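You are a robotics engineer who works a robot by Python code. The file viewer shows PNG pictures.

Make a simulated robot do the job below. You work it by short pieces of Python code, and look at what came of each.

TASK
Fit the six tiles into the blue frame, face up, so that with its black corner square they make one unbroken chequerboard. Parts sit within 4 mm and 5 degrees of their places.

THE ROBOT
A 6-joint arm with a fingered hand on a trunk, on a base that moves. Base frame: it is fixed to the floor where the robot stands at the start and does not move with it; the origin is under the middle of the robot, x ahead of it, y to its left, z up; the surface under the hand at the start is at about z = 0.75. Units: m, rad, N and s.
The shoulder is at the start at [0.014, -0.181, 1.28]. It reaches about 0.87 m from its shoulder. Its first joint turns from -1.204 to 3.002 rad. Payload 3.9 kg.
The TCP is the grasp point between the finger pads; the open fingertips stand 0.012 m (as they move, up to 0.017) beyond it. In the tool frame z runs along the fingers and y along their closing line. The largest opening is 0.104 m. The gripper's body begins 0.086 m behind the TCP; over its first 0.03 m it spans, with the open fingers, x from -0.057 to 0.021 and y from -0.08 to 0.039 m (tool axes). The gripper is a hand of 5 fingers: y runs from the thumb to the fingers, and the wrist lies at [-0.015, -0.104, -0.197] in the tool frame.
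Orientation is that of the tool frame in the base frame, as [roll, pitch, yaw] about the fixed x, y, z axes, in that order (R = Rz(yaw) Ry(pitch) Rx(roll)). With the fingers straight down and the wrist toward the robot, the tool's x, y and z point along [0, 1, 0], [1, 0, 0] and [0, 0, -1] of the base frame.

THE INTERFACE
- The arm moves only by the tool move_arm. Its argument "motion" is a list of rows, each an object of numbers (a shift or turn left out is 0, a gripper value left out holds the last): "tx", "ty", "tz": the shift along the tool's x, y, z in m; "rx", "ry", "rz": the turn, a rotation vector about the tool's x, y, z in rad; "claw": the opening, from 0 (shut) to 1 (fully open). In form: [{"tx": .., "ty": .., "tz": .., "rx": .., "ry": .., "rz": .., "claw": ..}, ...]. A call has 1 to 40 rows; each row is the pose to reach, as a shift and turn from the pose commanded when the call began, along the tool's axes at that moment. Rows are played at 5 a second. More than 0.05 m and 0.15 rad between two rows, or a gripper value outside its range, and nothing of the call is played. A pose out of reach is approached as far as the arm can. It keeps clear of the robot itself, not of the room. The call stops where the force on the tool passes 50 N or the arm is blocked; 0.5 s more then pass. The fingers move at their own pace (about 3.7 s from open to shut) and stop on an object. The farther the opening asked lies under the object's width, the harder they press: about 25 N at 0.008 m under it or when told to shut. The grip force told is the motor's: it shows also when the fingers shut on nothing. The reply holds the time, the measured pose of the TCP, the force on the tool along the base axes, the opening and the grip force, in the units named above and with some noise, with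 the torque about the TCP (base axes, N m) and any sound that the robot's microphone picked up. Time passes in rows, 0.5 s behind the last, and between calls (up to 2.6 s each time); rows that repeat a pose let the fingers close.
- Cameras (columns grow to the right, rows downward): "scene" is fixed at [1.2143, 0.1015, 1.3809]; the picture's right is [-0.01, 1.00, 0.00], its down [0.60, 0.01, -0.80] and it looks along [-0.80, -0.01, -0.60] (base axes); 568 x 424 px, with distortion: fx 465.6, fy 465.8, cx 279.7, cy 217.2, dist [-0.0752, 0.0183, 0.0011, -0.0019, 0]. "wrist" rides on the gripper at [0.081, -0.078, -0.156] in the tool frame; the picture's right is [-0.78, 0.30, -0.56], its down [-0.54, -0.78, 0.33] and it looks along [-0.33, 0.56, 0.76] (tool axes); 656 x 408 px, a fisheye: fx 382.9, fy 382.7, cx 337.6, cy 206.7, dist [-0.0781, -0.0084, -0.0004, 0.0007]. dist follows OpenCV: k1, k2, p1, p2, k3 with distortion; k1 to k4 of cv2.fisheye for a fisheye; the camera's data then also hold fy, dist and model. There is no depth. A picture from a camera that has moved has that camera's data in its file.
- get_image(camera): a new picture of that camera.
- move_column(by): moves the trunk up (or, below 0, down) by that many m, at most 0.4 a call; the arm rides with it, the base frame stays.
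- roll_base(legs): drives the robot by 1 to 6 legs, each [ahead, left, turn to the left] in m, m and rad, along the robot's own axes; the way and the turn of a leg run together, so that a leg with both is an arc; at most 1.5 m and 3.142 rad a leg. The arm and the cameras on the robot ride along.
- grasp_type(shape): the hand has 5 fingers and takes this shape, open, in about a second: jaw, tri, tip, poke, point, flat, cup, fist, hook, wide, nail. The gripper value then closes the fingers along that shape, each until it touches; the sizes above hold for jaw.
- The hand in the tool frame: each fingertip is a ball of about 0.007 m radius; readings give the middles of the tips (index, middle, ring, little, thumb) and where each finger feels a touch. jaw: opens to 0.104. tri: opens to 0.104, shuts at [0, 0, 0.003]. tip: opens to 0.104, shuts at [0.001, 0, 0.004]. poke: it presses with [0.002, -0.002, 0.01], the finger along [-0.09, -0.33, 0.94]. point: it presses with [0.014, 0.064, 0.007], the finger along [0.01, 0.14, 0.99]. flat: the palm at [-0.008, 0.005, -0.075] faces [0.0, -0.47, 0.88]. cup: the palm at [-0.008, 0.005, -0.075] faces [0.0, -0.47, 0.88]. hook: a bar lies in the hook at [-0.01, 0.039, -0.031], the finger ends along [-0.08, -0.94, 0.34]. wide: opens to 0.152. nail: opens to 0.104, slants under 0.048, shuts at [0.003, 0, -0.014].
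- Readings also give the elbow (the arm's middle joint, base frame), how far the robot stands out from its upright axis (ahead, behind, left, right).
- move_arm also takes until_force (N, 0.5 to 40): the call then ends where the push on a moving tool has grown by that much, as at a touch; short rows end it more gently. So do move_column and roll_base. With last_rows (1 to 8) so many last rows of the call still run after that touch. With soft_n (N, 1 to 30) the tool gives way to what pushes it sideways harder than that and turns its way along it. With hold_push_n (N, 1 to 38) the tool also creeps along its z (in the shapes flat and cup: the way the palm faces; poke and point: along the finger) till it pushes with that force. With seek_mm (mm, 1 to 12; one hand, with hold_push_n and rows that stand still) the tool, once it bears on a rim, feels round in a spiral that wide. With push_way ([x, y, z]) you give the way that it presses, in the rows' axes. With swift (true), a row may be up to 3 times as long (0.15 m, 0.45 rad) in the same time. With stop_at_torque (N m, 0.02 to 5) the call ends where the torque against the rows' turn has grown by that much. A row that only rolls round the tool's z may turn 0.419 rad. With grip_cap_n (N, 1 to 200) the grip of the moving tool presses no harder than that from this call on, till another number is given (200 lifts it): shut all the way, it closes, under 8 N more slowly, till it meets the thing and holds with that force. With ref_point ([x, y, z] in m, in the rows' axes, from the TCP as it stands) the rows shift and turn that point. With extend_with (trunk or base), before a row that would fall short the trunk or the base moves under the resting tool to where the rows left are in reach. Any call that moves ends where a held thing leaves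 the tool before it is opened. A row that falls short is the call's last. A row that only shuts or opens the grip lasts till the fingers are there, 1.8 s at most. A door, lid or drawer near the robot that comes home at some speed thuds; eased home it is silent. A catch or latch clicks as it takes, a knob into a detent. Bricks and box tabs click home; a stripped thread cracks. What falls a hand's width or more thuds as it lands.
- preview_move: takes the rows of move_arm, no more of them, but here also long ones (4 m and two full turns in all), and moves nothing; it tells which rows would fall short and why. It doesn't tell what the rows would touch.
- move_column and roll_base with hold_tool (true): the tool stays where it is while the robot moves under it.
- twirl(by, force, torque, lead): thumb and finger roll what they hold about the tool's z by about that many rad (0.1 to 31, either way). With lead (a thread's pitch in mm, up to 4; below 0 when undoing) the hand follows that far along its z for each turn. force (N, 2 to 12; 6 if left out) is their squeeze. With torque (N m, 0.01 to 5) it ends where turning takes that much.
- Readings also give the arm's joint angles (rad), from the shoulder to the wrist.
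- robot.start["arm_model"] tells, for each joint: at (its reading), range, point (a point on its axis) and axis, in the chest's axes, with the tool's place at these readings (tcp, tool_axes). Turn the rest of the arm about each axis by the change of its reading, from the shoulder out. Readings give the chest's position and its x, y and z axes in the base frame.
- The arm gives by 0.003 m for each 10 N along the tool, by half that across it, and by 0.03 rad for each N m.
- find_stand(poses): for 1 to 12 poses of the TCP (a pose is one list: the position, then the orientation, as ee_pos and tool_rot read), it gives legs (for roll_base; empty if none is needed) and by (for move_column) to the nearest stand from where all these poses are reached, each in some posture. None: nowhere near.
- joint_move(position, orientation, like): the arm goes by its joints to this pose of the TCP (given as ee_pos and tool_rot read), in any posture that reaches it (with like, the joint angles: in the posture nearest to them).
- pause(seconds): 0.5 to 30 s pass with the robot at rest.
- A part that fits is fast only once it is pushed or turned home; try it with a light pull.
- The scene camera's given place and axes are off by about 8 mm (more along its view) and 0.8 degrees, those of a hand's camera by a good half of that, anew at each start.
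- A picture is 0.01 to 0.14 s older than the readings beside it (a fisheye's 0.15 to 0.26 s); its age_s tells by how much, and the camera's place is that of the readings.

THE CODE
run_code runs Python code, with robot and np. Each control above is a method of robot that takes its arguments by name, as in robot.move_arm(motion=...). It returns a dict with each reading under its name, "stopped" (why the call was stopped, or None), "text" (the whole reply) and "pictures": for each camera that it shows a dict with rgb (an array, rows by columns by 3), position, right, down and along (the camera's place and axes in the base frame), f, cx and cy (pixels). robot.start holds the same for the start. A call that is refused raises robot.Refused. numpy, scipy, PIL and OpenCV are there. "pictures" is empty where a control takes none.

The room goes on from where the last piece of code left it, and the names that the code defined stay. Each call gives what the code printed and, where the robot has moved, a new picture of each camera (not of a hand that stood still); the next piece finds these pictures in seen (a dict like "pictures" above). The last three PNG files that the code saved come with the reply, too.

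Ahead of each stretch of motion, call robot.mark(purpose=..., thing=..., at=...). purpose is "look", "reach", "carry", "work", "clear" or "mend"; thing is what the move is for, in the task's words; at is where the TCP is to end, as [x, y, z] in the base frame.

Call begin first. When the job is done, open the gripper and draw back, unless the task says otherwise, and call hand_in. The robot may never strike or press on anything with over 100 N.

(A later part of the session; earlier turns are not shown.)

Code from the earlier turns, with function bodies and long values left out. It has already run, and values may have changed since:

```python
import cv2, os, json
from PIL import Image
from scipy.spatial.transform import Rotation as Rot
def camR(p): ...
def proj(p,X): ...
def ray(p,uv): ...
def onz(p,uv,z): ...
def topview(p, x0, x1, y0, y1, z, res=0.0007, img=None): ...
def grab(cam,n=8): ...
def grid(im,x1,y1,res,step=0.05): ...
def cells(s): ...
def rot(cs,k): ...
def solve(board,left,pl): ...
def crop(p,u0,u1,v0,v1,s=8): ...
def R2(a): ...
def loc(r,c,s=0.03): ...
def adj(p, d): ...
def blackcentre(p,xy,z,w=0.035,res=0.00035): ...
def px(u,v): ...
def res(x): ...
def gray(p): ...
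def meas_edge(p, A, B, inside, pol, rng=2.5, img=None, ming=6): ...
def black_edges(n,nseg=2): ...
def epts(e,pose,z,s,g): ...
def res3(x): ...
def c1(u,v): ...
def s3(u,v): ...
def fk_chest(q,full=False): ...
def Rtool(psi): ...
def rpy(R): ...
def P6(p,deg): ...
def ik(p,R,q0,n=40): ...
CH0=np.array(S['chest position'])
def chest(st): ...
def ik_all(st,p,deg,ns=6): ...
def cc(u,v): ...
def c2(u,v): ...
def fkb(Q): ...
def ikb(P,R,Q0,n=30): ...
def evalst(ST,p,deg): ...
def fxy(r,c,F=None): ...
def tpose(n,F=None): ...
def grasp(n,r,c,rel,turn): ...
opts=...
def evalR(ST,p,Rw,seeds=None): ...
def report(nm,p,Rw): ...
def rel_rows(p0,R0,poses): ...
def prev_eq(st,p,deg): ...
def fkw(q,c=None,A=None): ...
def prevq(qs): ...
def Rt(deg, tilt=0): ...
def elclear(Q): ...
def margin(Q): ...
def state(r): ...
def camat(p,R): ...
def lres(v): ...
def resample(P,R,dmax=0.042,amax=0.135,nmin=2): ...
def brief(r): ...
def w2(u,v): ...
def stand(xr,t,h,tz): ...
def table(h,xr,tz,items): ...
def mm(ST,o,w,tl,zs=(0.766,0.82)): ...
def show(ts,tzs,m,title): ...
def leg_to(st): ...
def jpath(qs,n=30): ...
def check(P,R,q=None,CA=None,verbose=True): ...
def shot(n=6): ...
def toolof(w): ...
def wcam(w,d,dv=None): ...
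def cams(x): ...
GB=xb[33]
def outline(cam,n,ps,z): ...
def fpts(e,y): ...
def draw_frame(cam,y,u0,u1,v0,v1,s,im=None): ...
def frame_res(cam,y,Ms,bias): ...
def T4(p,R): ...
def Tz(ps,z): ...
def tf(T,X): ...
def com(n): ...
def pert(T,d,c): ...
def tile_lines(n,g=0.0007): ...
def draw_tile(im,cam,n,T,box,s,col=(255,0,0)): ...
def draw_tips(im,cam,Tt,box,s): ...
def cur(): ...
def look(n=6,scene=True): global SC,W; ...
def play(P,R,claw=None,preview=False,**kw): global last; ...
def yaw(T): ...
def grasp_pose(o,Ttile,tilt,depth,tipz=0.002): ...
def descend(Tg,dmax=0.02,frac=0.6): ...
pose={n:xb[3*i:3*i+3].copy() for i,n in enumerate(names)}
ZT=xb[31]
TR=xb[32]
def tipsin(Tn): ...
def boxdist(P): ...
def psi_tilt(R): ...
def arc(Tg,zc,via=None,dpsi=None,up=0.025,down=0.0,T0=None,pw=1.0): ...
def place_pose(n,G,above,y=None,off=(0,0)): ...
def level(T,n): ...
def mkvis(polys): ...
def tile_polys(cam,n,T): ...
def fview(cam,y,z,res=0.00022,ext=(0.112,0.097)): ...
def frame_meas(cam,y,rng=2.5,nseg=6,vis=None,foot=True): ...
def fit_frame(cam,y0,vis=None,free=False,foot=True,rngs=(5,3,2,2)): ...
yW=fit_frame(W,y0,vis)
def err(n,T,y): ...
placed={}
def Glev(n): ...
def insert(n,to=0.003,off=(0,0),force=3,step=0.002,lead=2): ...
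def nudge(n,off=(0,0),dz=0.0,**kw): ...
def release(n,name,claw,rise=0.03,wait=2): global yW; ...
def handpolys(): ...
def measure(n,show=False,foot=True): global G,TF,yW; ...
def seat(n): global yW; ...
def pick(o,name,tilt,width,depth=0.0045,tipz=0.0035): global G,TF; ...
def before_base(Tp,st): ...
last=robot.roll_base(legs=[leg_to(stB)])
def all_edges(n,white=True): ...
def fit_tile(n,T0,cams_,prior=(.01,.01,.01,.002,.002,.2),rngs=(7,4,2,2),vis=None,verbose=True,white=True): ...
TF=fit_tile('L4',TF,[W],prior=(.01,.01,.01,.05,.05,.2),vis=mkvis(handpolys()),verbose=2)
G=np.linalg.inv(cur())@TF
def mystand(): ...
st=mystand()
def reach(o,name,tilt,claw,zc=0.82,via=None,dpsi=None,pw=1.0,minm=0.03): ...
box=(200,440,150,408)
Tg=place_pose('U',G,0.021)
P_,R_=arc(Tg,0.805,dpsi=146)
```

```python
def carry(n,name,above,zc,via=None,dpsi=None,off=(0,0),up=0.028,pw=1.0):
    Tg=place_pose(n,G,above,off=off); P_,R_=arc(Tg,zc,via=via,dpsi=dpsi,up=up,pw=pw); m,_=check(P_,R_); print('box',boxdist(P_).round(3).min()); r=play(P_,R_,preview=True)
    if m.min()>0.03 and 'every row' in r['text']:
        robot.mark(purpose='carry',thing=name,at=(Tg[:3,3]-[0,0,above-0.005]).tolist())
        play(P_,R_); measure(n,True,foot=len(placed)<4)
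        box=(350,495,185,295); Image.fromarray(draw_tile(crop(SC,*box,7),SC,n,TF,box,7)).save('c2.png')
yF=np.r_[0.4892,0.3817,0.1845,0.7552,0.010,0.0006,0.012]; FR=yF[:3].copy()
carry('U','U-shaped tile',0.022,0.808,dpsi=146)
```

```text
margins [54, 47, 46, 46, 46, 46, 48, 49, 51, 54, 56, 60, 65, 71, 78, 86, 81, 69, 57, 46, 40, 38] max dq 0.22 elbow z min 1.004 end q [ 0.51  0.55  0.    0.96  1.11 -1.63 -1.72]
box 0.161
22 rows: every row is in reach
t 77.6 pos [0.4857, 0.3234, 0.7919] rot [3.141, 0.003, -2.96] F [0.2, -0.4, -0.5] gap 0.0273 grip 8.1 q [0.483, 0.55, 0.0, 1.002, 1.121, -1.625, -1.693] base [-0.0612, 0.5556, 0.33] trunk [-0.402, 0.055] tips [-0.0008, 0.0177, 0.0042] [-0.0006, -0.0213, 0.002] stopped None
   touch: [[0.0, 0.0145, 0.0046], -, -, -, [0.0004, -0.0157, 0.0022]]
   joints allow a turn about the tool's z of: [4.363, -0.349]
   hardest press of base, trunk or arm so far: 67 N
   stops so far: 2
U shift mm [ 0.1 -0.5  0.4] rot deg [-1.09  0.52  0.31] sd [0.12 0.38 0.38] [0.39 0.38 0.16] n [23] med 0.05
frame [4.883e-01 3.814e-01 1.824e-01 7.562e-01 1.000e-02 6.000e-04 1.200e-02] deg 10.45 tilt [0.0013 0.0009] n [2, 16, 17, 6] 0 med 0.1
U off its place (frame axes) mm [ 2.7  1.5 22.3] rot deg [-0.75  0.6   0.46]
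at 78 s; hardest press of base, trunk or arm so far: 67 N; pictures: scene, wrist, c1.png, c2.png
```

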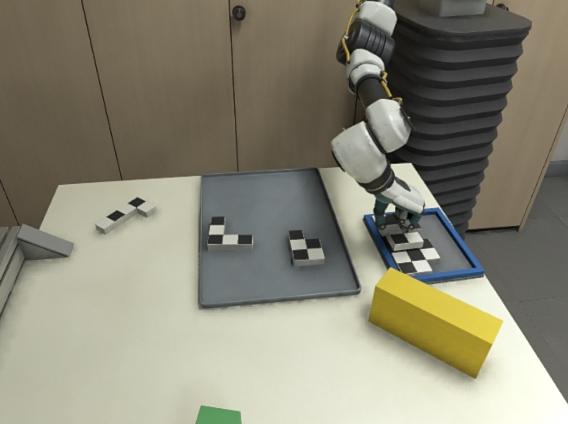

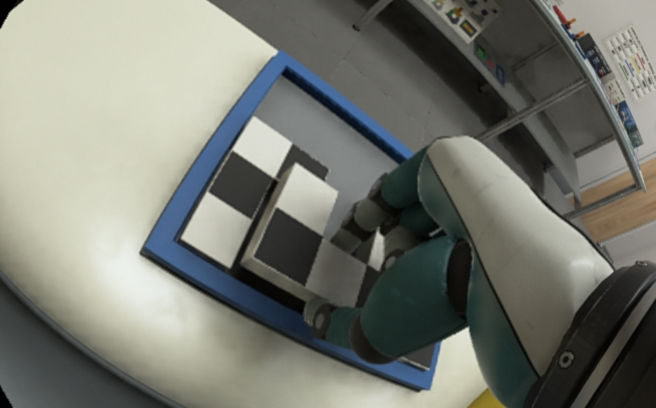

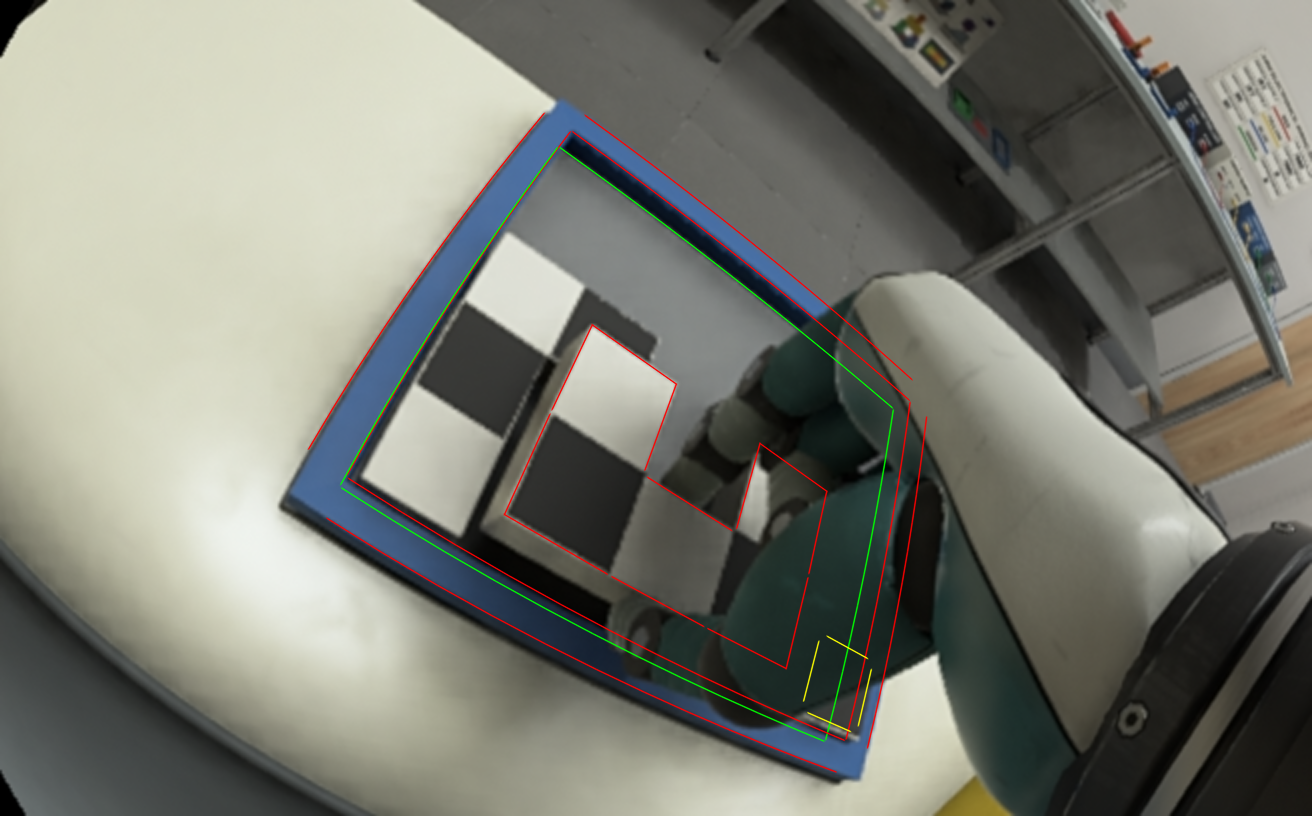

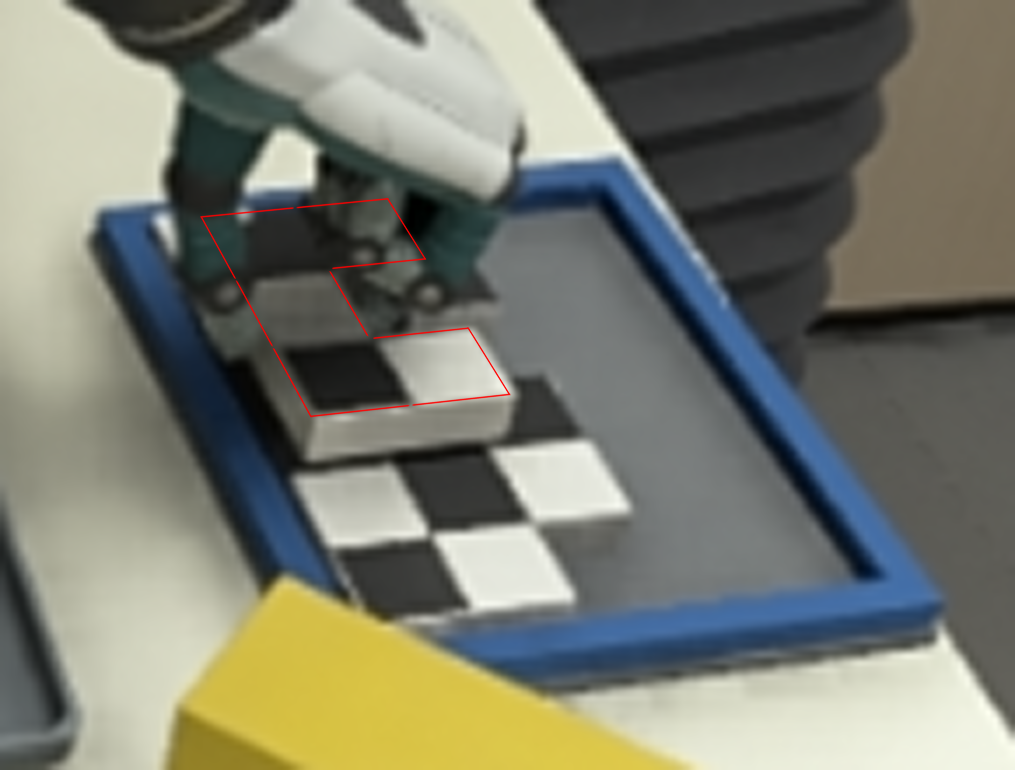

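```python
def neighbours(n,ks):
    for k in ks:
        Tn=fit_tile(k,Tz(tpose(k,yW),yW[3]+0.0168),[W],prior=(.002,.002,.0006,.003,.003,.02),rngs=(4,3,2,2),vis=mkvis(handpolys()+tile_polys(W,n,TF))); err(k,Tn,yW)
neighbours('U',['L4'])
Tg=place_pose('U',G,0.019,yW,off=(0,-0.0002))
play(*descend(Tg,dmax=0.003)); measure('U'); neighbours('U',['L4'])
```

```text
L4 shift mm [ 1.6 -1.1  0.5] rot deg [-0.16 -0.03  0.64] sd [0.07 0.19 0.32] [0.17 0.16 0.12] n [32] med 0.15
L4 off its place (frame axes) mm [ 1.3 -1.3  1.3] rot deg [-0.16  0.    0.64]
t 78.7 pos [0.4846, 0.3208, 0.7867] rot [3.137, 0.012, -2.971] F [-0.5, -0.3, -0.1] gap 0.0273 grip 8.0 q [0.468, 0.557, 0.0, 1.004, 1.14, -1.606, -1.698] base [-0.0612, 0.5556, 0.33] trunk [-0.402, 0.055] tips [-0.0008, 0.0177, 0.0042] [-0.0006, -0.0213, 0.002] stopped None
   touch: [[0.0006, 0.0135, 0.0038], -, -, -, [-0.0001, -0.0162, 0.0021]]
   joints allow a turn about the tool's z of: [4.363, -0.349]
   hardest press of base, trunk or arm so far: 67 N
   stops so far: 2
U shift mm [-0. -0.  0.] rot deg [-0.08  0.03  0.01] sd [0.13 0.38 0.37] [0.38 0.37 0.16] n [23] med 0.04
frame [4.891e-01 3.811e-01 1.836e-01 7.553e-01 1.000e-02 6.000e-04 1.200e-02] deg 10.52 tilt [0.0017 0.0008] n [2, 16, 14, 6] 0 med 0.08
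U off its place (frame axes) mm [ 0.3 -0.8 18.6] rot deg [-0.52  0.15 -0.16]
L4 shift mm [ 1.7 -0.9  0.3] rot deg [-0.02 -0.05  0.58] sd [0.05 0.18 0.28] [0.15 0.16 0.08] n [27] med 0.13
L4 off its place (frame axes) mm [ 1.5 -1.2  1.1] rot deg [-0.03 -0.05  0.58]
at 79 s; hardest press of base, trunk or arm so far: 67 N; pictures: scene, wrist
```

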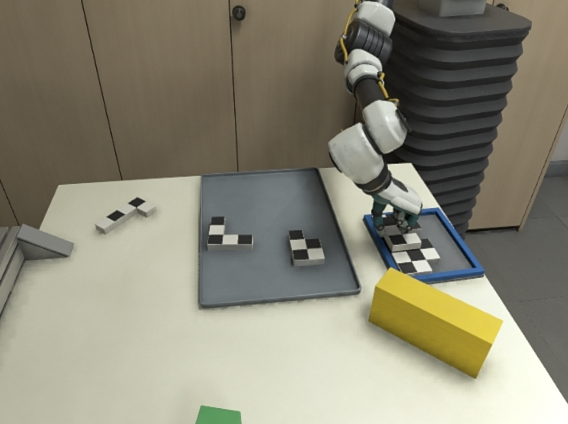

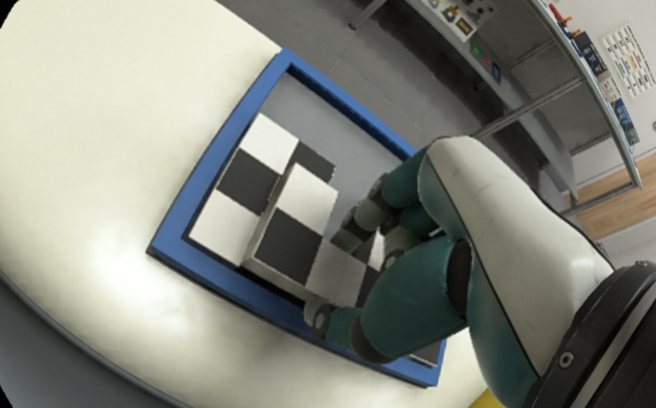

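```python
W_U=W; SC_U=SC
im,tp=fview(W,yW,yW[3]+yW[4]); 
for k in(0.0006,0.0126): cv2.rectangle(im,tp(0.09+k,0.075+k),tp(-0.09-k,-0.075-k),(255,0,0),1)
Image.fromarray(im).save('c1.png')
Tn=fit_tile('L4',Tz(tpose('L4',yW),yW[3]+0.0168),[W],prior=(.002,.002,.003,.003,.003,.02),rngs=(4,3,2,2),vis=mkvis(handpolys()+tile_polys(W,'U',TF)),verbose=2); err('L4',Tn,yW)
box=(135,375,90,350); Image.fromarray(draw_tile(draw_tile(draw_frame(W,yW,*box,4),W,'L4',Tn,box,4,(255,0,255)),W,'U',TF,box,4)).save('c2.png')
print(R2(-yW[2])@(W['position'][:2]-yW[:2]),W['position'][2]-yW[3])
```

```text
L4 shift mm [ 1.7 -0.9  0.3] rot deg [-0.04 -0.05  0.58] sd [0.05 0.2  0.31] [0.16 0.16 0.08] n [27] med 0.12
[ 0.1 -0.   0.1 -0.3  0.  -0.1  0.4  0.4  0.4  0.1  0.1  0.2 -0.  -0.
  0.   0.1 -0.1 -0.2  0.3  0.3  0.3 -0.1 -0.  -0.  -0.1 -0.1 -0. ] [ 1  1  1  1  1  1  1  1  1  1  1  1  1  1  1 -1 -1 -1 -1 -1 -1 -1 -1 -1
 -1 -1 -1]
L4 off its place (frame axes) mm [ 1.5 -1.2  1.1] rot deg [-0.05 -0.04  0.58]
[-0.10062578 -0.13867396] 0.18808434175721045
at 79 s; hardest press of base, trunk or arm so far: 67 N; pictures: c1.png, c2.png
```

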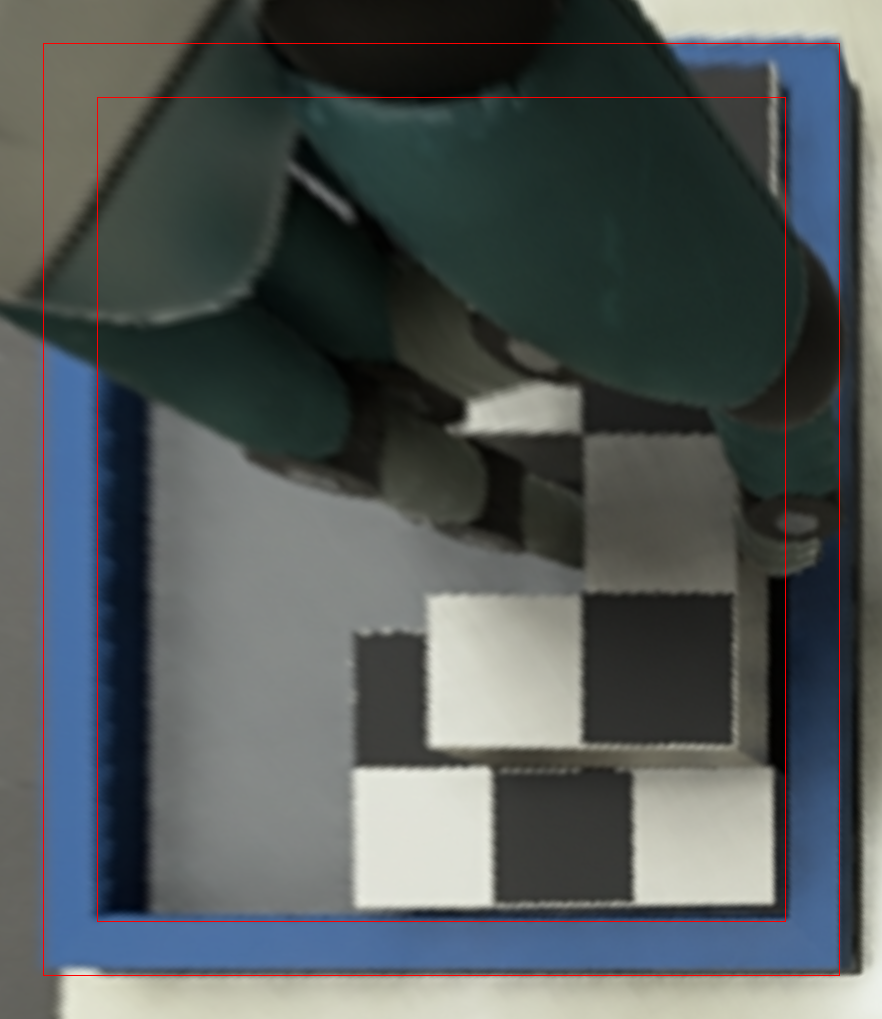

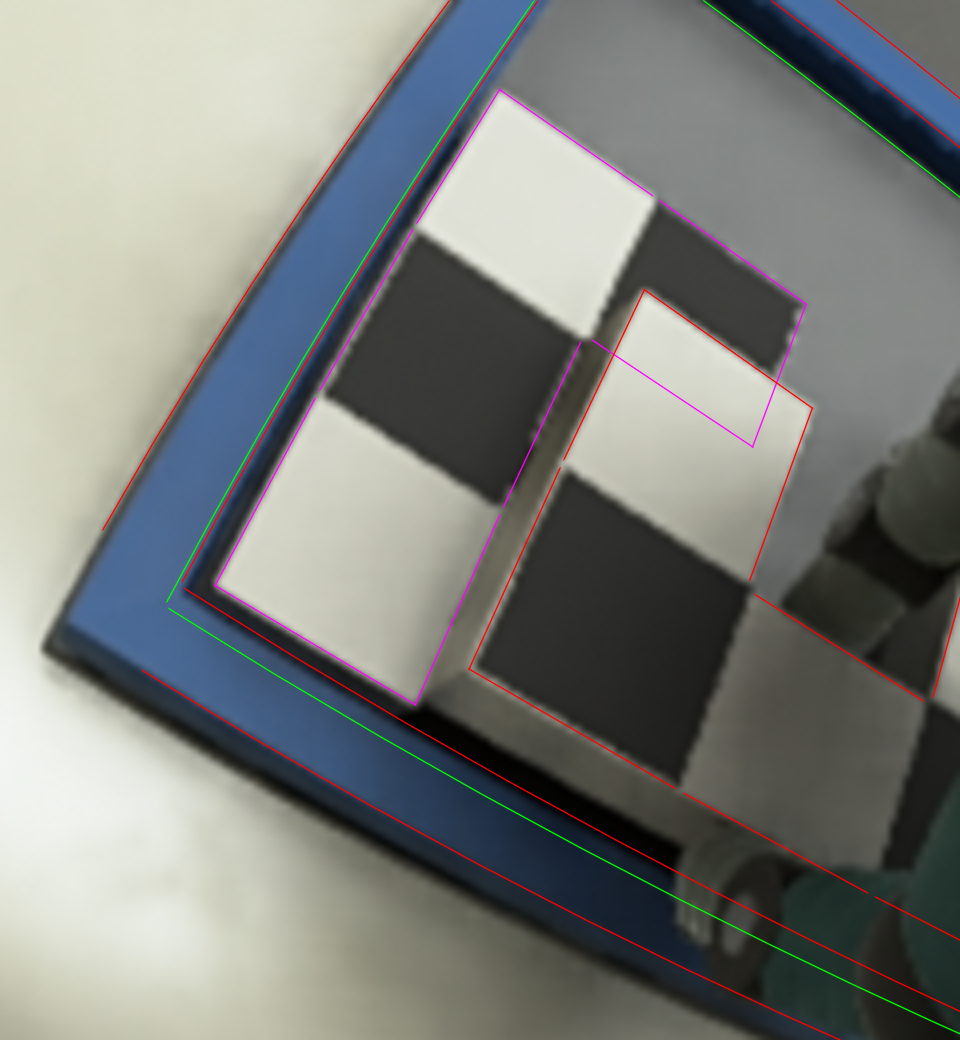

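```python
def frame_meas(cam,y,rng=2.5,nseg=6,vis=None,foot=True):
    out=[]; rgb=np.asarray(cam['rgb'],float); Y=rgb@[.299,.587,.114]; Bl=rgb[...,2]-rgb[...,0]
    for side in range(4):
        for kind in('in','out','foot'):
            k=1.1 if kind=='out' else 0.94; ts=np.linspace(-k,k,nseg+1)
            for t0,t1 in zip(ts[:-1],ts[1:]):
                e=(side,kind,t0,t1); A_,B_,C_=fpts(e,y); M0=(A_+B_)/2; nn=(M0-C_)/np.linalg.norm(M0-C_); v=cam['position']-M0
                sl=v@nn/v[2]; wpx=abs(sl)*0.010*np.linalg.norm(proj(cam,M0+nn*.001)-proj(cam,M0))*1000
                if vis is not None and not(vis(cam,A_) and vis(cam,B_) and vis(cam,M0)): continue
                if kind=='in': pol=-1; ok=sl>-0.02 and foot
                elif kind=='foot': pol=-1; ok=sl<0 and wpx>2.5 and foot
                else: pol=-1 if sl>0 else 1; ok=sl<-0.2 or (sl>0 and wpx>2.0)
                m=meas_edge(cam,A_,B_,C_,pol,rng=rng,img=Y,ming=8) if ok else None
                if m: out.append(('f',e,m,pol*min(1,m[2]/50)))
                elif kind=='out' and (sl<0 or wpx<=2):
                    m=meas_edge(cam,A_,B_,C_,-1,rng=rng,img=Bl,ming=8)
                    if m: out.append(('f',e,m,0))
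    for e in black_edges('#'):
        A_,B_,C_=epts(e,np.r_[fxy(0,4,y),y[2]],y[3]+0.0165,0.03,GB)
        if vis is not None and not(vis(cam,A_) and vis(cam,B_)): continue
        m=meas_edge(cam,A_,B_,C_,1,rng=rng,ming=12)
        if m: out.append(('b',e,m,1))
    return out
measure('U'); neighbours('U',['L4'])
```

```text
U shift mm [-0. -0.  0.] rot deg [-0.01  0.01  0.  ] sd [0.13 0.38 0.37] [0.38 0.36 0.16] n [23] med 0.03
frame [4.904e-01 3.815e-01 1.838e-01 7.550e-01 1.000e-02 6.000e-04 1.200e-02] deg 10.53 tilt [ 0.0006 -0.0001] n [2, 16, 16, 5] 0 med 0.08
U off its place (frame axes) mm [-1.1 -1.  18.9] rot deg [-0.52  0.16 -0.17]
L4 shift mm [ 0.4 -1.2  0.5] rot deg [ 0.   -0.06  0.56] sd [0.05 0.19 0.29] [0.15 0.16 0.08] n [27] med 0.14
L4 off its place (frame axes) mm [ 0.1 -1.3  1.3] rot deg [-0.01 -0.06  0.56]
at 79 s; hardest press of base, trunk or arm so far: 67 N; pictures: none, as the robot has not moved
```

```python
insert('U',to=0.006,off=(0.0003,-0.0007),step=0.002,lead=2); measure('U'); neighbours('U',['L4'])
box=(355,455,195,285); Image.fromarray(crop(SC,*box,9)).save('c2.png')
```

```text
t 81.1 pos [0.4868, 0.3217, 0.7784] rot [3.137, 0.012, -2.971] F [-1.1, -0.2, 1.7] gap 0.0272 grip 8.2 q [0.501, 0.541, 0.0, 0.927, 1.115, -1.59, -1.744] base [-0.0613, 0.5556, 0.33] trunk [-0.402, 0.055] tips [-0.0008, 0.0177, 0.0042] [-0.0006, -0.0213, 0.002] stopped stopped in row 9: the force on the tool changed by as much as was asked; the commanded pose now lies on the row's line, as far along as the tool got
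   touch: [[-0.0004, 0.0141, 0.0039], -, -, -, [0.0003, -0.0163, 0.0035]]
   joints allow a turn about the tool's z of: [4.189, -0.349]
   hardest press of base, trunk or arm so far: 67 N
   stops so far: 2
torque [-0.01, 0.06, 0.02]
U shift mm [-0.3  0.2 -0.1] rot deg [0.07 0.54 0.37] sd [0.14 0.39 0.4 ] [0.39 0.37 0.17] n [23] med 0.06
frame [4.896e-01 3.817e-01 1.835e-01 7.551e-01 1.000e-02 6.000e-04 1.200e-02] deg 10.51 tilt [ 0.0005 -0.0002] n [2, 16, 16, 6] 0 med 0.08
U off its place (frame axes) mm [ 0.8 -1.7  9.3] rot deg [-0.39  0.72  0.22]
L4 shift mm [ 0.4 -1.2  0.5] rot deg [ 0.04 -0.02  0.61] sd [0.05 0.22 0.3 ] [0.15 0.16 0.09] n [29] med 0.14
L4 off its place (frame axes) mm [ 0.2 -1.3  1.3] rot deg [ 0.03 -0.03  0.61]
at 81 s; hardest press of base, trunk or arm so far: 67 N; pictures: scene, wrist, c2.png
```

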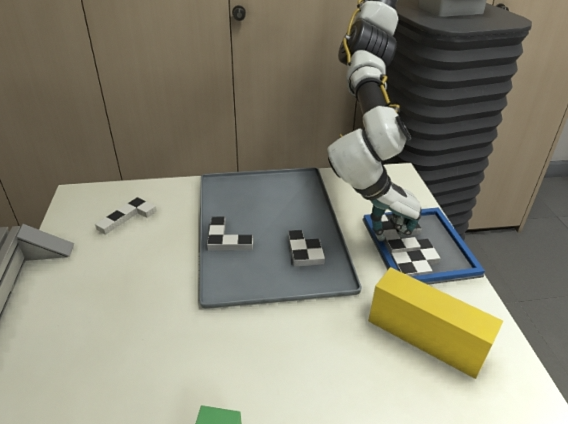

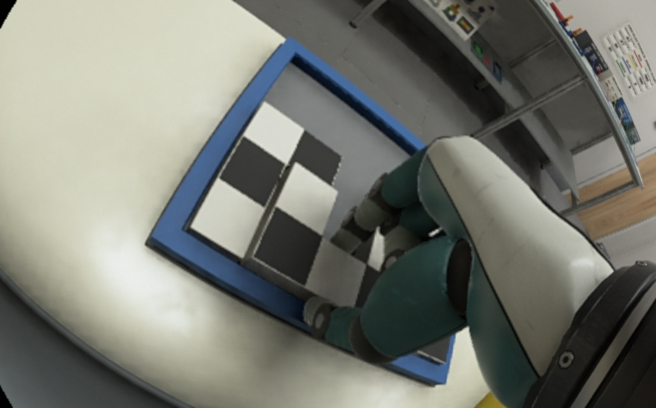

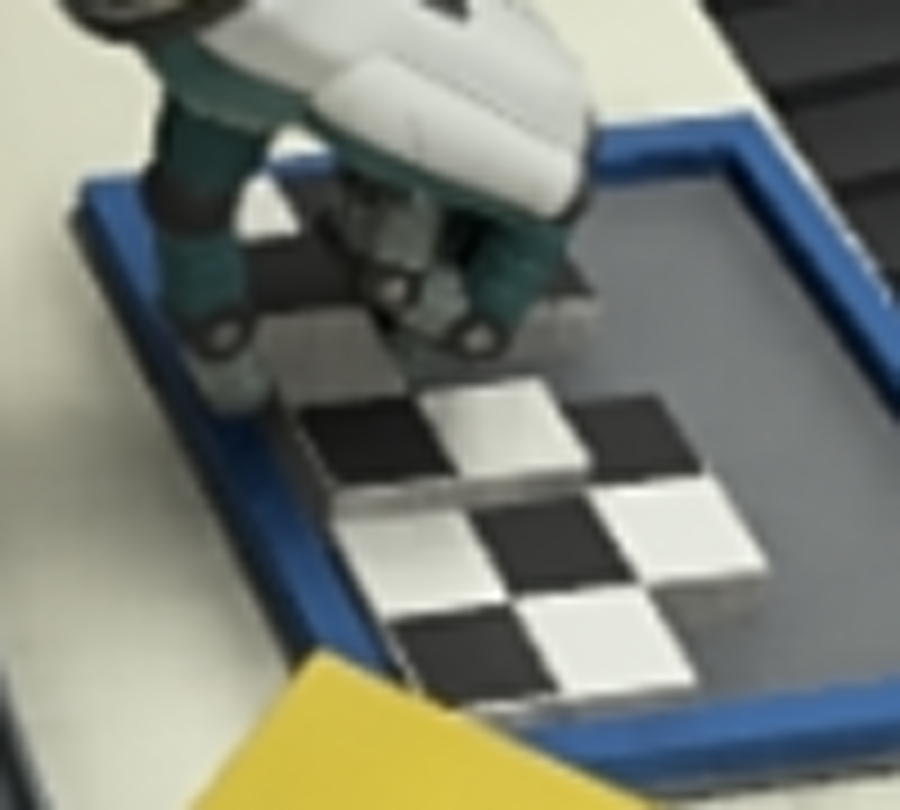

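```python
T=cur(); Tg=place_pose('U',Glev('U'),0.0065,yW,(0.0005,-0.0007)); z0=T[2,3]
play([np.r_[Tg[:2,3],z] for z in(z0+0.0008,z0+0.0008,z0-0.0005,z0-0.0017,Tg[2,3])],[Tg[:3,:3]]*5,until_force=3); print(last['torque'])
measure('U'); neighbours('U',['L4'])
```

```text
t 82.7 pos [0.4868, 0.3222, 0.7784] rot [3.137, 0.012, -2.971] F [-1.1, -0.8, 0.0] gap 0.0272 grip 8.1 q [0.501, 0.539, 0.0, 0.929, 1.114, -1.59, -1.744] base [-0.0613, 0.5556, 0.33] trunk [-0.402, 0.055] tips [-0.0008, 0.0177, 0.0042] [-0.0006, -0.0213, 0.002] stopped stopped in row 5: the force on the tool changed by as much as was asked; the commanded pose now lies on the row's line, as far along as the tool got
   touch: [[-0.0002, 0.0132, 0.0039], -, -, -, [0.0001, -0.0165, 0.0032]]
   joints allow a turn about the tool's z of: [4.189, -0.349]
   hardest press of base, trunk or arm so far: 67 N
   stops so far: 2
[0.01, 0.03, 0.02]
U shift mm [-0.   0.1 -0.1] rot deg [ 0.11 -0.18  0.  ] sd [0.14 0.4  0.41] [0.4  0.38 0.18] n [23] med 0.08
frame [4.897e-01 3.816e-01 1.832e-01 7.551e-01 1.000e-02 6.000e-04 1.200e-02] deg 10.5 tilt [ 0.0004 -0.0002] n [2, 16, 17, 6] 0 med 0.07
U off its place (frame axes) mm [ 0.9 -1.1  9.2] rot deg [-0.32  0.53  0.24]
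L4 shift mm [ 0.4 -1.2  0.5] rot deg [ 0.05 -0.02  0.63] sd [0.05 0.22 0.31] [0.15 0.15 0.08] n [29] med 0.11
L4 off its place (frame axes) mm [ 0.2 -1.3  1.3] rot deg [ 0.05 -0.03  0.63]
at 83 s; hardest press of base, trunk or arm so far: 67 N; pictures: scene, wrist
```

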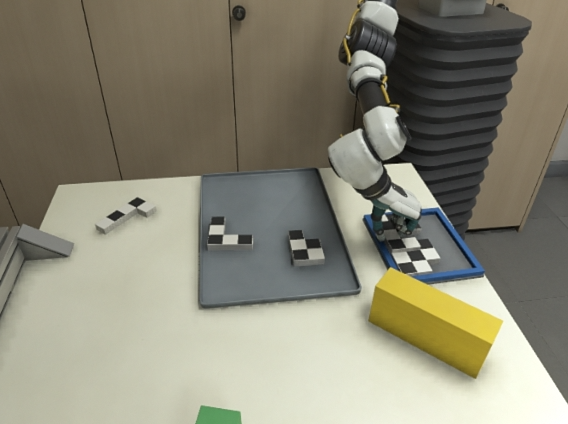

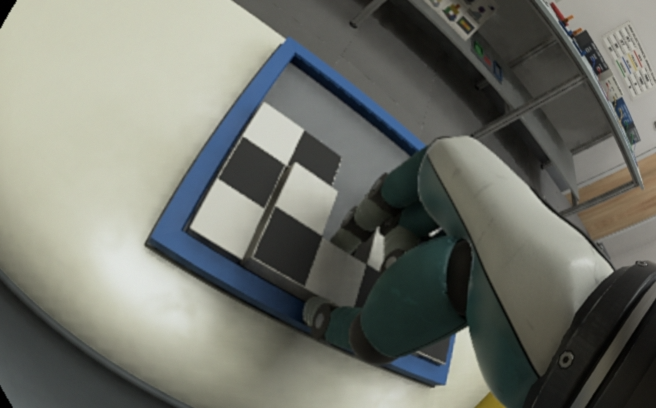

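```python
def release(n,name,claw,rise=0.03,wait=2,shift=(0,0)):
    T=cur(); p=T[:3,3]+np.r_[R2(yF[2])@shift,0]; R=T[:3,:3]; k=2 if any(shift) else 0
    robot.mark(purpose='clear',thing=name,at=(p+[0,0,rise]).tolist())
    play([p]*(wait+k)+[p+[0,0,rise*v] for v in(0.15,0.55,1)],[R]*(wait+k+3),claw=[None]*k+[claw]*(wait+3))
    seat(n)
release('U','U-shaped tile',0.40,shift=(0,0.0006))
```

```text
t 85.8 pos [0.4837, 0.3202, 0.8075] rot [3.134, 0.013, -2.973] F [-0.1, -1.0, 0.7] gap 0.0427 grip 0.0 q [0.436, 0.588, 0.0, 1.103, 1.178, -1.635, -1.63] base [-0.0612, 0.5556, 0.33] trunk [-0.402, 0.055] tips [-0.0004, 0.028, 0.0041] [0.0002, -0.0285, 0.003] stopped None
   joints allow a turn about the tool's z of: [4.538, -0.698]
   hardest press of base, trunk or arm so far: 67 N
   stops so far: 2
frame [4.891e-01 3.806e-01 1.819e-01 7.563e-01 1.000e-02 6.000e-04 1.200e-02] deg 10.42 tilt [-0.0001 -0.0002] n [1, 16, 16, 6] 0 med 0.06
U shift mm [ 1.1 -0.3  0.9] rot deg [-0.3   0.41 -0.  ] sd [0.12 0.21 0.39] [0.33 0.33 0.14] n [28] med 0.07
U off its place (frame axes) mm [ 1.  -0.5  0.9] rot deg [-0.22  0.46 -0.  ]
F not seen
F off its place (frame axes) mm [0. 0. 0.] rot deg [0. 0. 0.]
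L4 shift mm [ 0.4 -1.2  1.7] rot deg [-0.2   0.09  0.76] sd [0.04 0.21 0.36] [0.26 0.29 0.07] n [39] med 0.09
L4 off its place (frame axes) mm [ 0.1 -1.2  1.7] rot deg [-0.18  0.13  0.76]
at 86 s; hardest press of base, trunk or arm so far: 67 N; pictures: scene, wrist, c2.png
```

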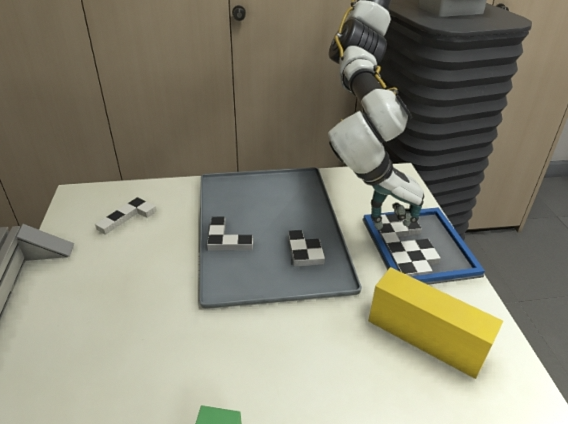

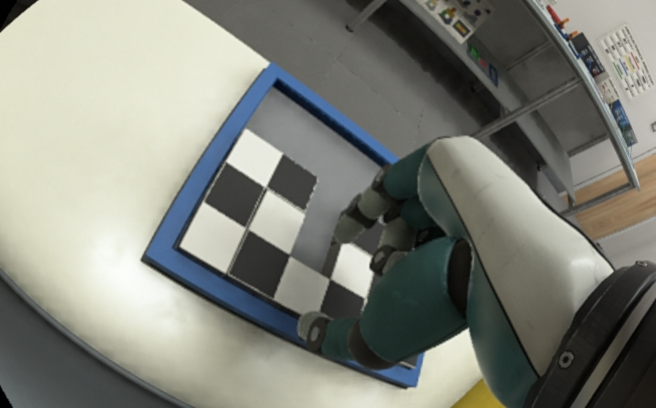

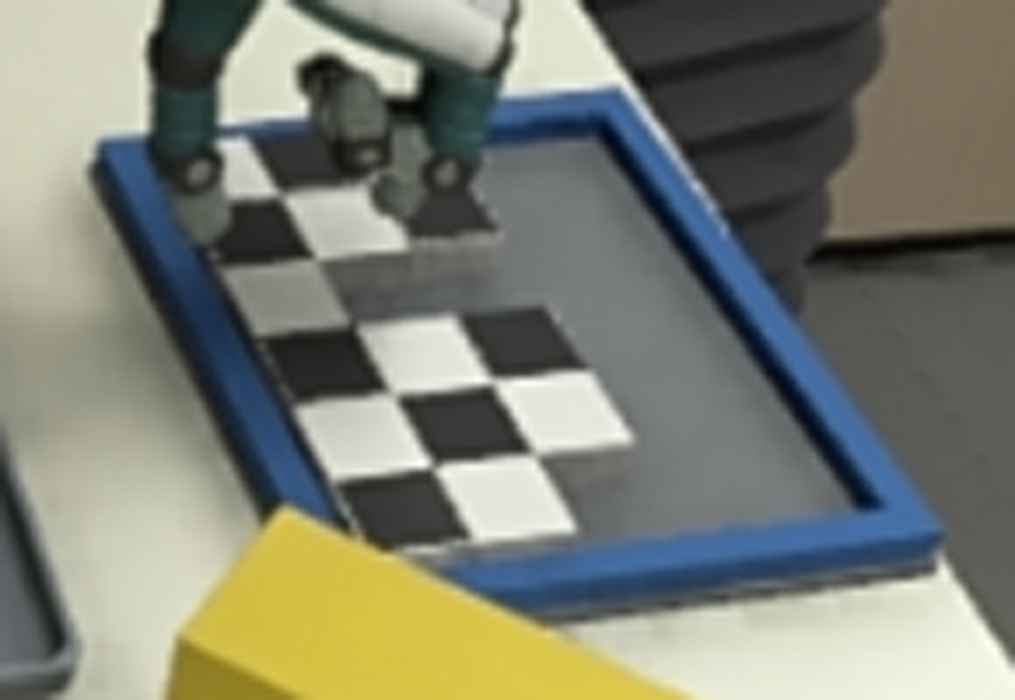

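```python
reach(opts[1],'P-shaped tile',0,0.72,zc=0.815,dpsi=-184)
```

```text
[0.51284344 0.1494103  0.80381744] (np.float64(-82.8814242928538), np.float64(0.0))
margins [39, 46, 55, 65, 75, 85, 94, 102, 99, 96, 94, 93, 93, 94, 95, 96, 98, 92, 86, 80, 74, 69, 64, 59, 57, 57] max dq 0.19 elbow z min 1.02 end q [ 0.36  0.48  0.    1.02 -0.2  -1.44  1.63]
box 0.149
26 rows: would fall short: row 26 (row 26: the arm is stretched; short by 0.003 m and 3.7 rad; another posture of the arm reaches the last pose; with extend_with the robot looks for a place from which the rows are in reach)
at 86 s; hardest press of base, trunk or arm so far: 67 N; pictures: scene, wrist
```

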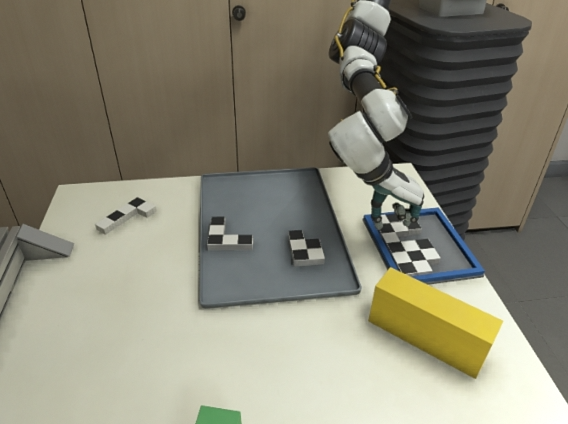

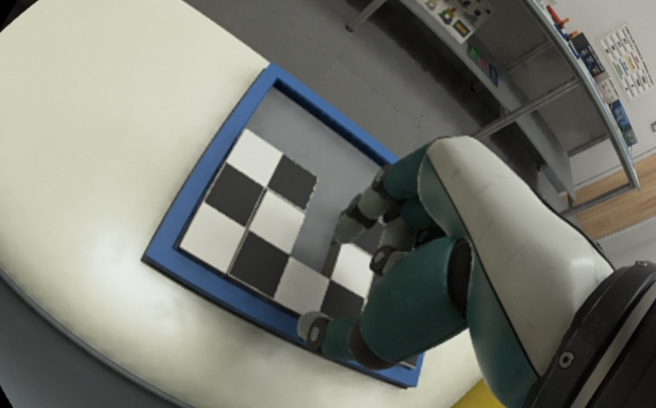

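```python
def rel_rows(p0,R0,poses):
    rows=[]; prev=np.zeros(3)
    for ps in poses:
        t=R0.T@(np.array(ps[0])-p0); r=Rot.from_matrix(R0.T@ps[1]).as_rotvec(); a=np.linalg.norm(r)
        if a>1e-6:
            r2=r*(1-2*np.pi/a)
            if np.linalg.norm(r2-prev)<np.linalg.norm(r-prev): r=r2
        prev=r; d=dict(zip(('tx','ty','tz','rx','ry','rz'),map(float,np.r_[t,r])))
        if len(ps)>2 and ps[2] is not None: d['claw']=float(ps[2])
        rows.append(d)
    return rows
reach(opts[1],'P-shaped tile',0,0.72,zc=0.815,dpsi=-184)
```

```text
[0.51284344 0.1494103  0.80381744] (np.float64(-82.8814242928538), np.float64(0.0))
margins [39, 46, 55, 65, 75, 85, 94, 102, 99, 96, 94, 93, 93, 94, 95, 96, 98, 92, 86, 80, 74, 69, 64, 59, 57, 57] max dq 0.19 elbow z min 1.02 end q [ 0.36  0.48  0.    1.02 -0.2  -1.44  1.63]
box 0.149
26 rows: every row is in reach
t 91.4 pos [0.5129, 0.1515, 0.8031] rot [-3.139, -0.004, 0.128] F [-0.5, -0.4, 0.4] gap 0.0755 grip 0.1 q [0.342, 0.475, 0.0, 1.059, -0.202, -1.454, 1.635] base [-0.0612, 0.5556, 0.33] trunk [-0.402, 0.055] tips [-0.0003, 0.0453, 0.003] [-0.0003, -0.0453, 0.0027] stopped None
   joints allow a turn about the tool's z of: [0.698, -2.443]
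   hardest press of base, trunk or arm so far: 67 N
   stops so far: 2
at 91 s; hardest press of base, trunk or arm so far: 67 N; pictures: scene, wrist, c1.png
```

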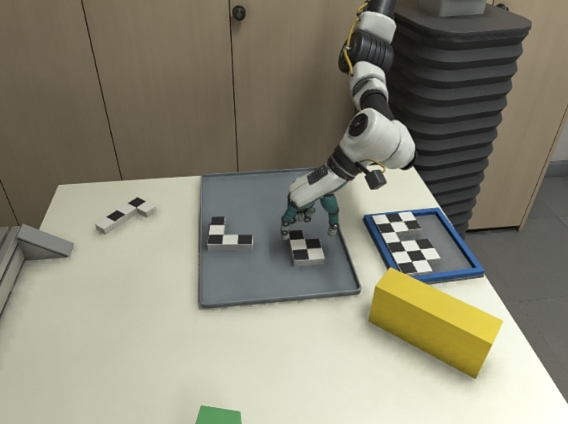

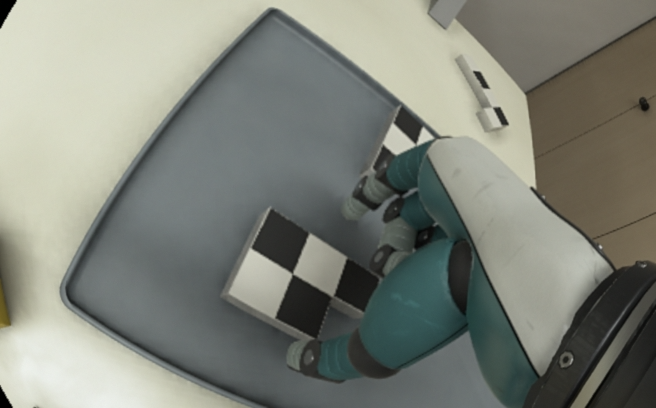

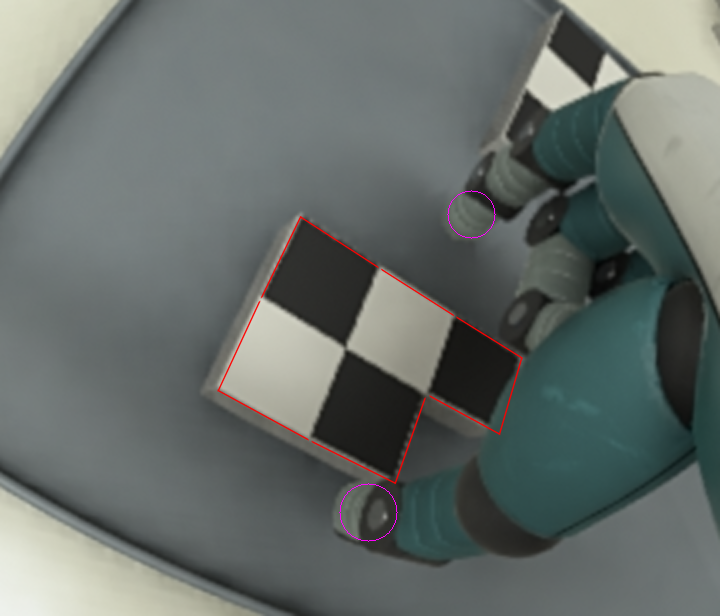

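```python
pick(opts[1],'P-shaped tile',0,0.059,depth=0.0032)
```

```text
P shift mm [ 0.6 -0.6 -0. ] rot deg [-0.02 -0.03 -0.39] sd [0.12 0.17 0.34] [0.11 0.11 0.12] n [36] med 0.13
t 94.1 pos [0.5127, 0.1493, 0.7703] rot [-3.139, -0.001, 0.121] F [0.3, -0.1, -0.1] gap 0.0545 grip 8.0 q [0.374, 0.445, 0.0, 0.909, -0.239, -1.342, 1.67] base [-0.0612, 0.5556, 0.33] trunk [-0.402, 0.055] tips [0.0002, 0.0337, 0.0037] [0.0003, -0.0342, 0.003] stopped None
   mean force: [0.14, 0.13, 0.01]
   touch: [[0.0008, 0.0304, 0.0042], -, -, -, [-0.0001, -0.0301, 0.003]]
   joints allow a turn about the tool's z of: [0.349, -2.269]
   hardest press of base, trunk or arm so far: 67 N
   stops so far: 2
P shift mm [0.6 1.  1.3] rot deg [-0.34  0.36  0.8 ] sd [0.14 0.2  0.34] [0.31 0.31 0.14] n [22] med 0.06
tips in tile frame [array([-0.0256, -0.0491, -0.005 ]), array([-0.0247,  0.0188, -0.0037])] tcp [-0.0254 -0.0154 -0.001 ]
at 94 s; hardest press of base, trunk or arm so far: 67 N; pictures: scene, wrist
```

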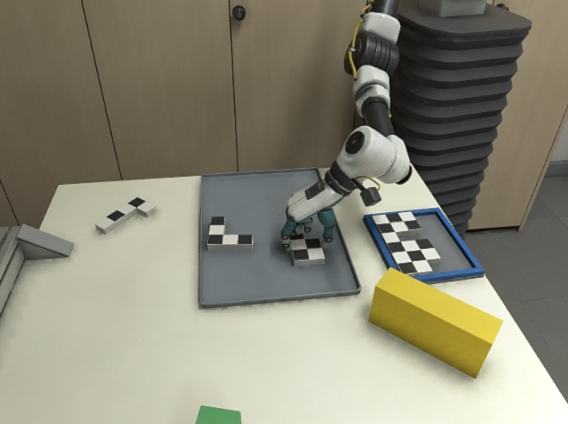

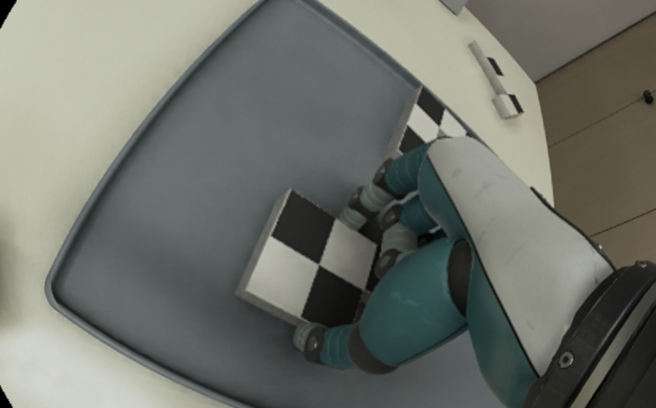

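```python
carry('P','P-shaped tile',0.021,0.812,dpsi=94,via=(0.51,0.29)); neighbours('P',['F','U'])
```

```text
margins [58, 57, 57, 60, 63, 67, 72, 72, 69, 66, 60, 55, 50, 48, 47] max dq 0.15 elbow z min 0.987 end q [ 0.27  0.18  0.    1.37  0.08 -1.    0.15]
box 0.131
15 rows: every row is in reach
t 97.6 pos [0.5419, 0.4247, 0.7891] rot [-3.141, 0.007, 1.737] F [0.1, -1.0, -0.5] gap 0.0542 grip 8.1 q [0.257, 0.175, 0.0, 1.388, 0.065, -1.0, 0.161] base [-0.0612, 0.5556, 0.33] trunk [-0.402, 0.055] tips [-0.0017, 0.0339, 0.0039] [0.0008, -0.0352, 0.0032] stopped None
   touch: [[-0.0004, 0.03, 0.0037], -, -, -, [0.0008, -0.0309, 0.0032]]
   joints allow a turn about the tool's z of: [1.92, -1.396]
   hardest press of base, trunk or arm so far: 67 N
   stops so far: 2
P shift mm [-0.1  0.  -0. ] rot deg [-0.87 -0.72 -2.22] sd [0.22 0.13 0.36] [0.34 0.35 0.15] n [23] med 0.05
frame [4.896e-01 3.808e-01 1.811e-01 7.550e-01 1.000e-02 6.000e-04 1.200e-02] deg 10.37 tilt [0.0001 0.    ] n [1, 13, 0, 2] 0 med 0.06
P off its place (frame axes) mm [-1.9 -1.2 19.4] rot deg [-1.49 -0.63 -2.38]
F shift mm [-0.1 -0.7 -0.7] rot deg [ 0.11  0.05 -0.76] sd [0.18 0.36 0.47] [0.16 0.17 0.16] n [11] med 0.13
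F off its place (frame axes) mm [-0.2 -0.6  0.1] rot deg [ 0.12  0.03 -0.76]
U shift mm [0.7 0.7 0.2] rot deg [-0.06 -0.04 -0.01] sd [0.29 0.66 0.59] [0.17 0.17 0.7 ] n [7] med 0.08
U off its place (frame axes) mm [0.9 0.6 1. ] rot deg [-0.06 -0.03 -0.01]
at 98 s; hardest press of base, trunk or arm so far: 67 N; pictures: scene, wrist, c1.png, c2.png
```

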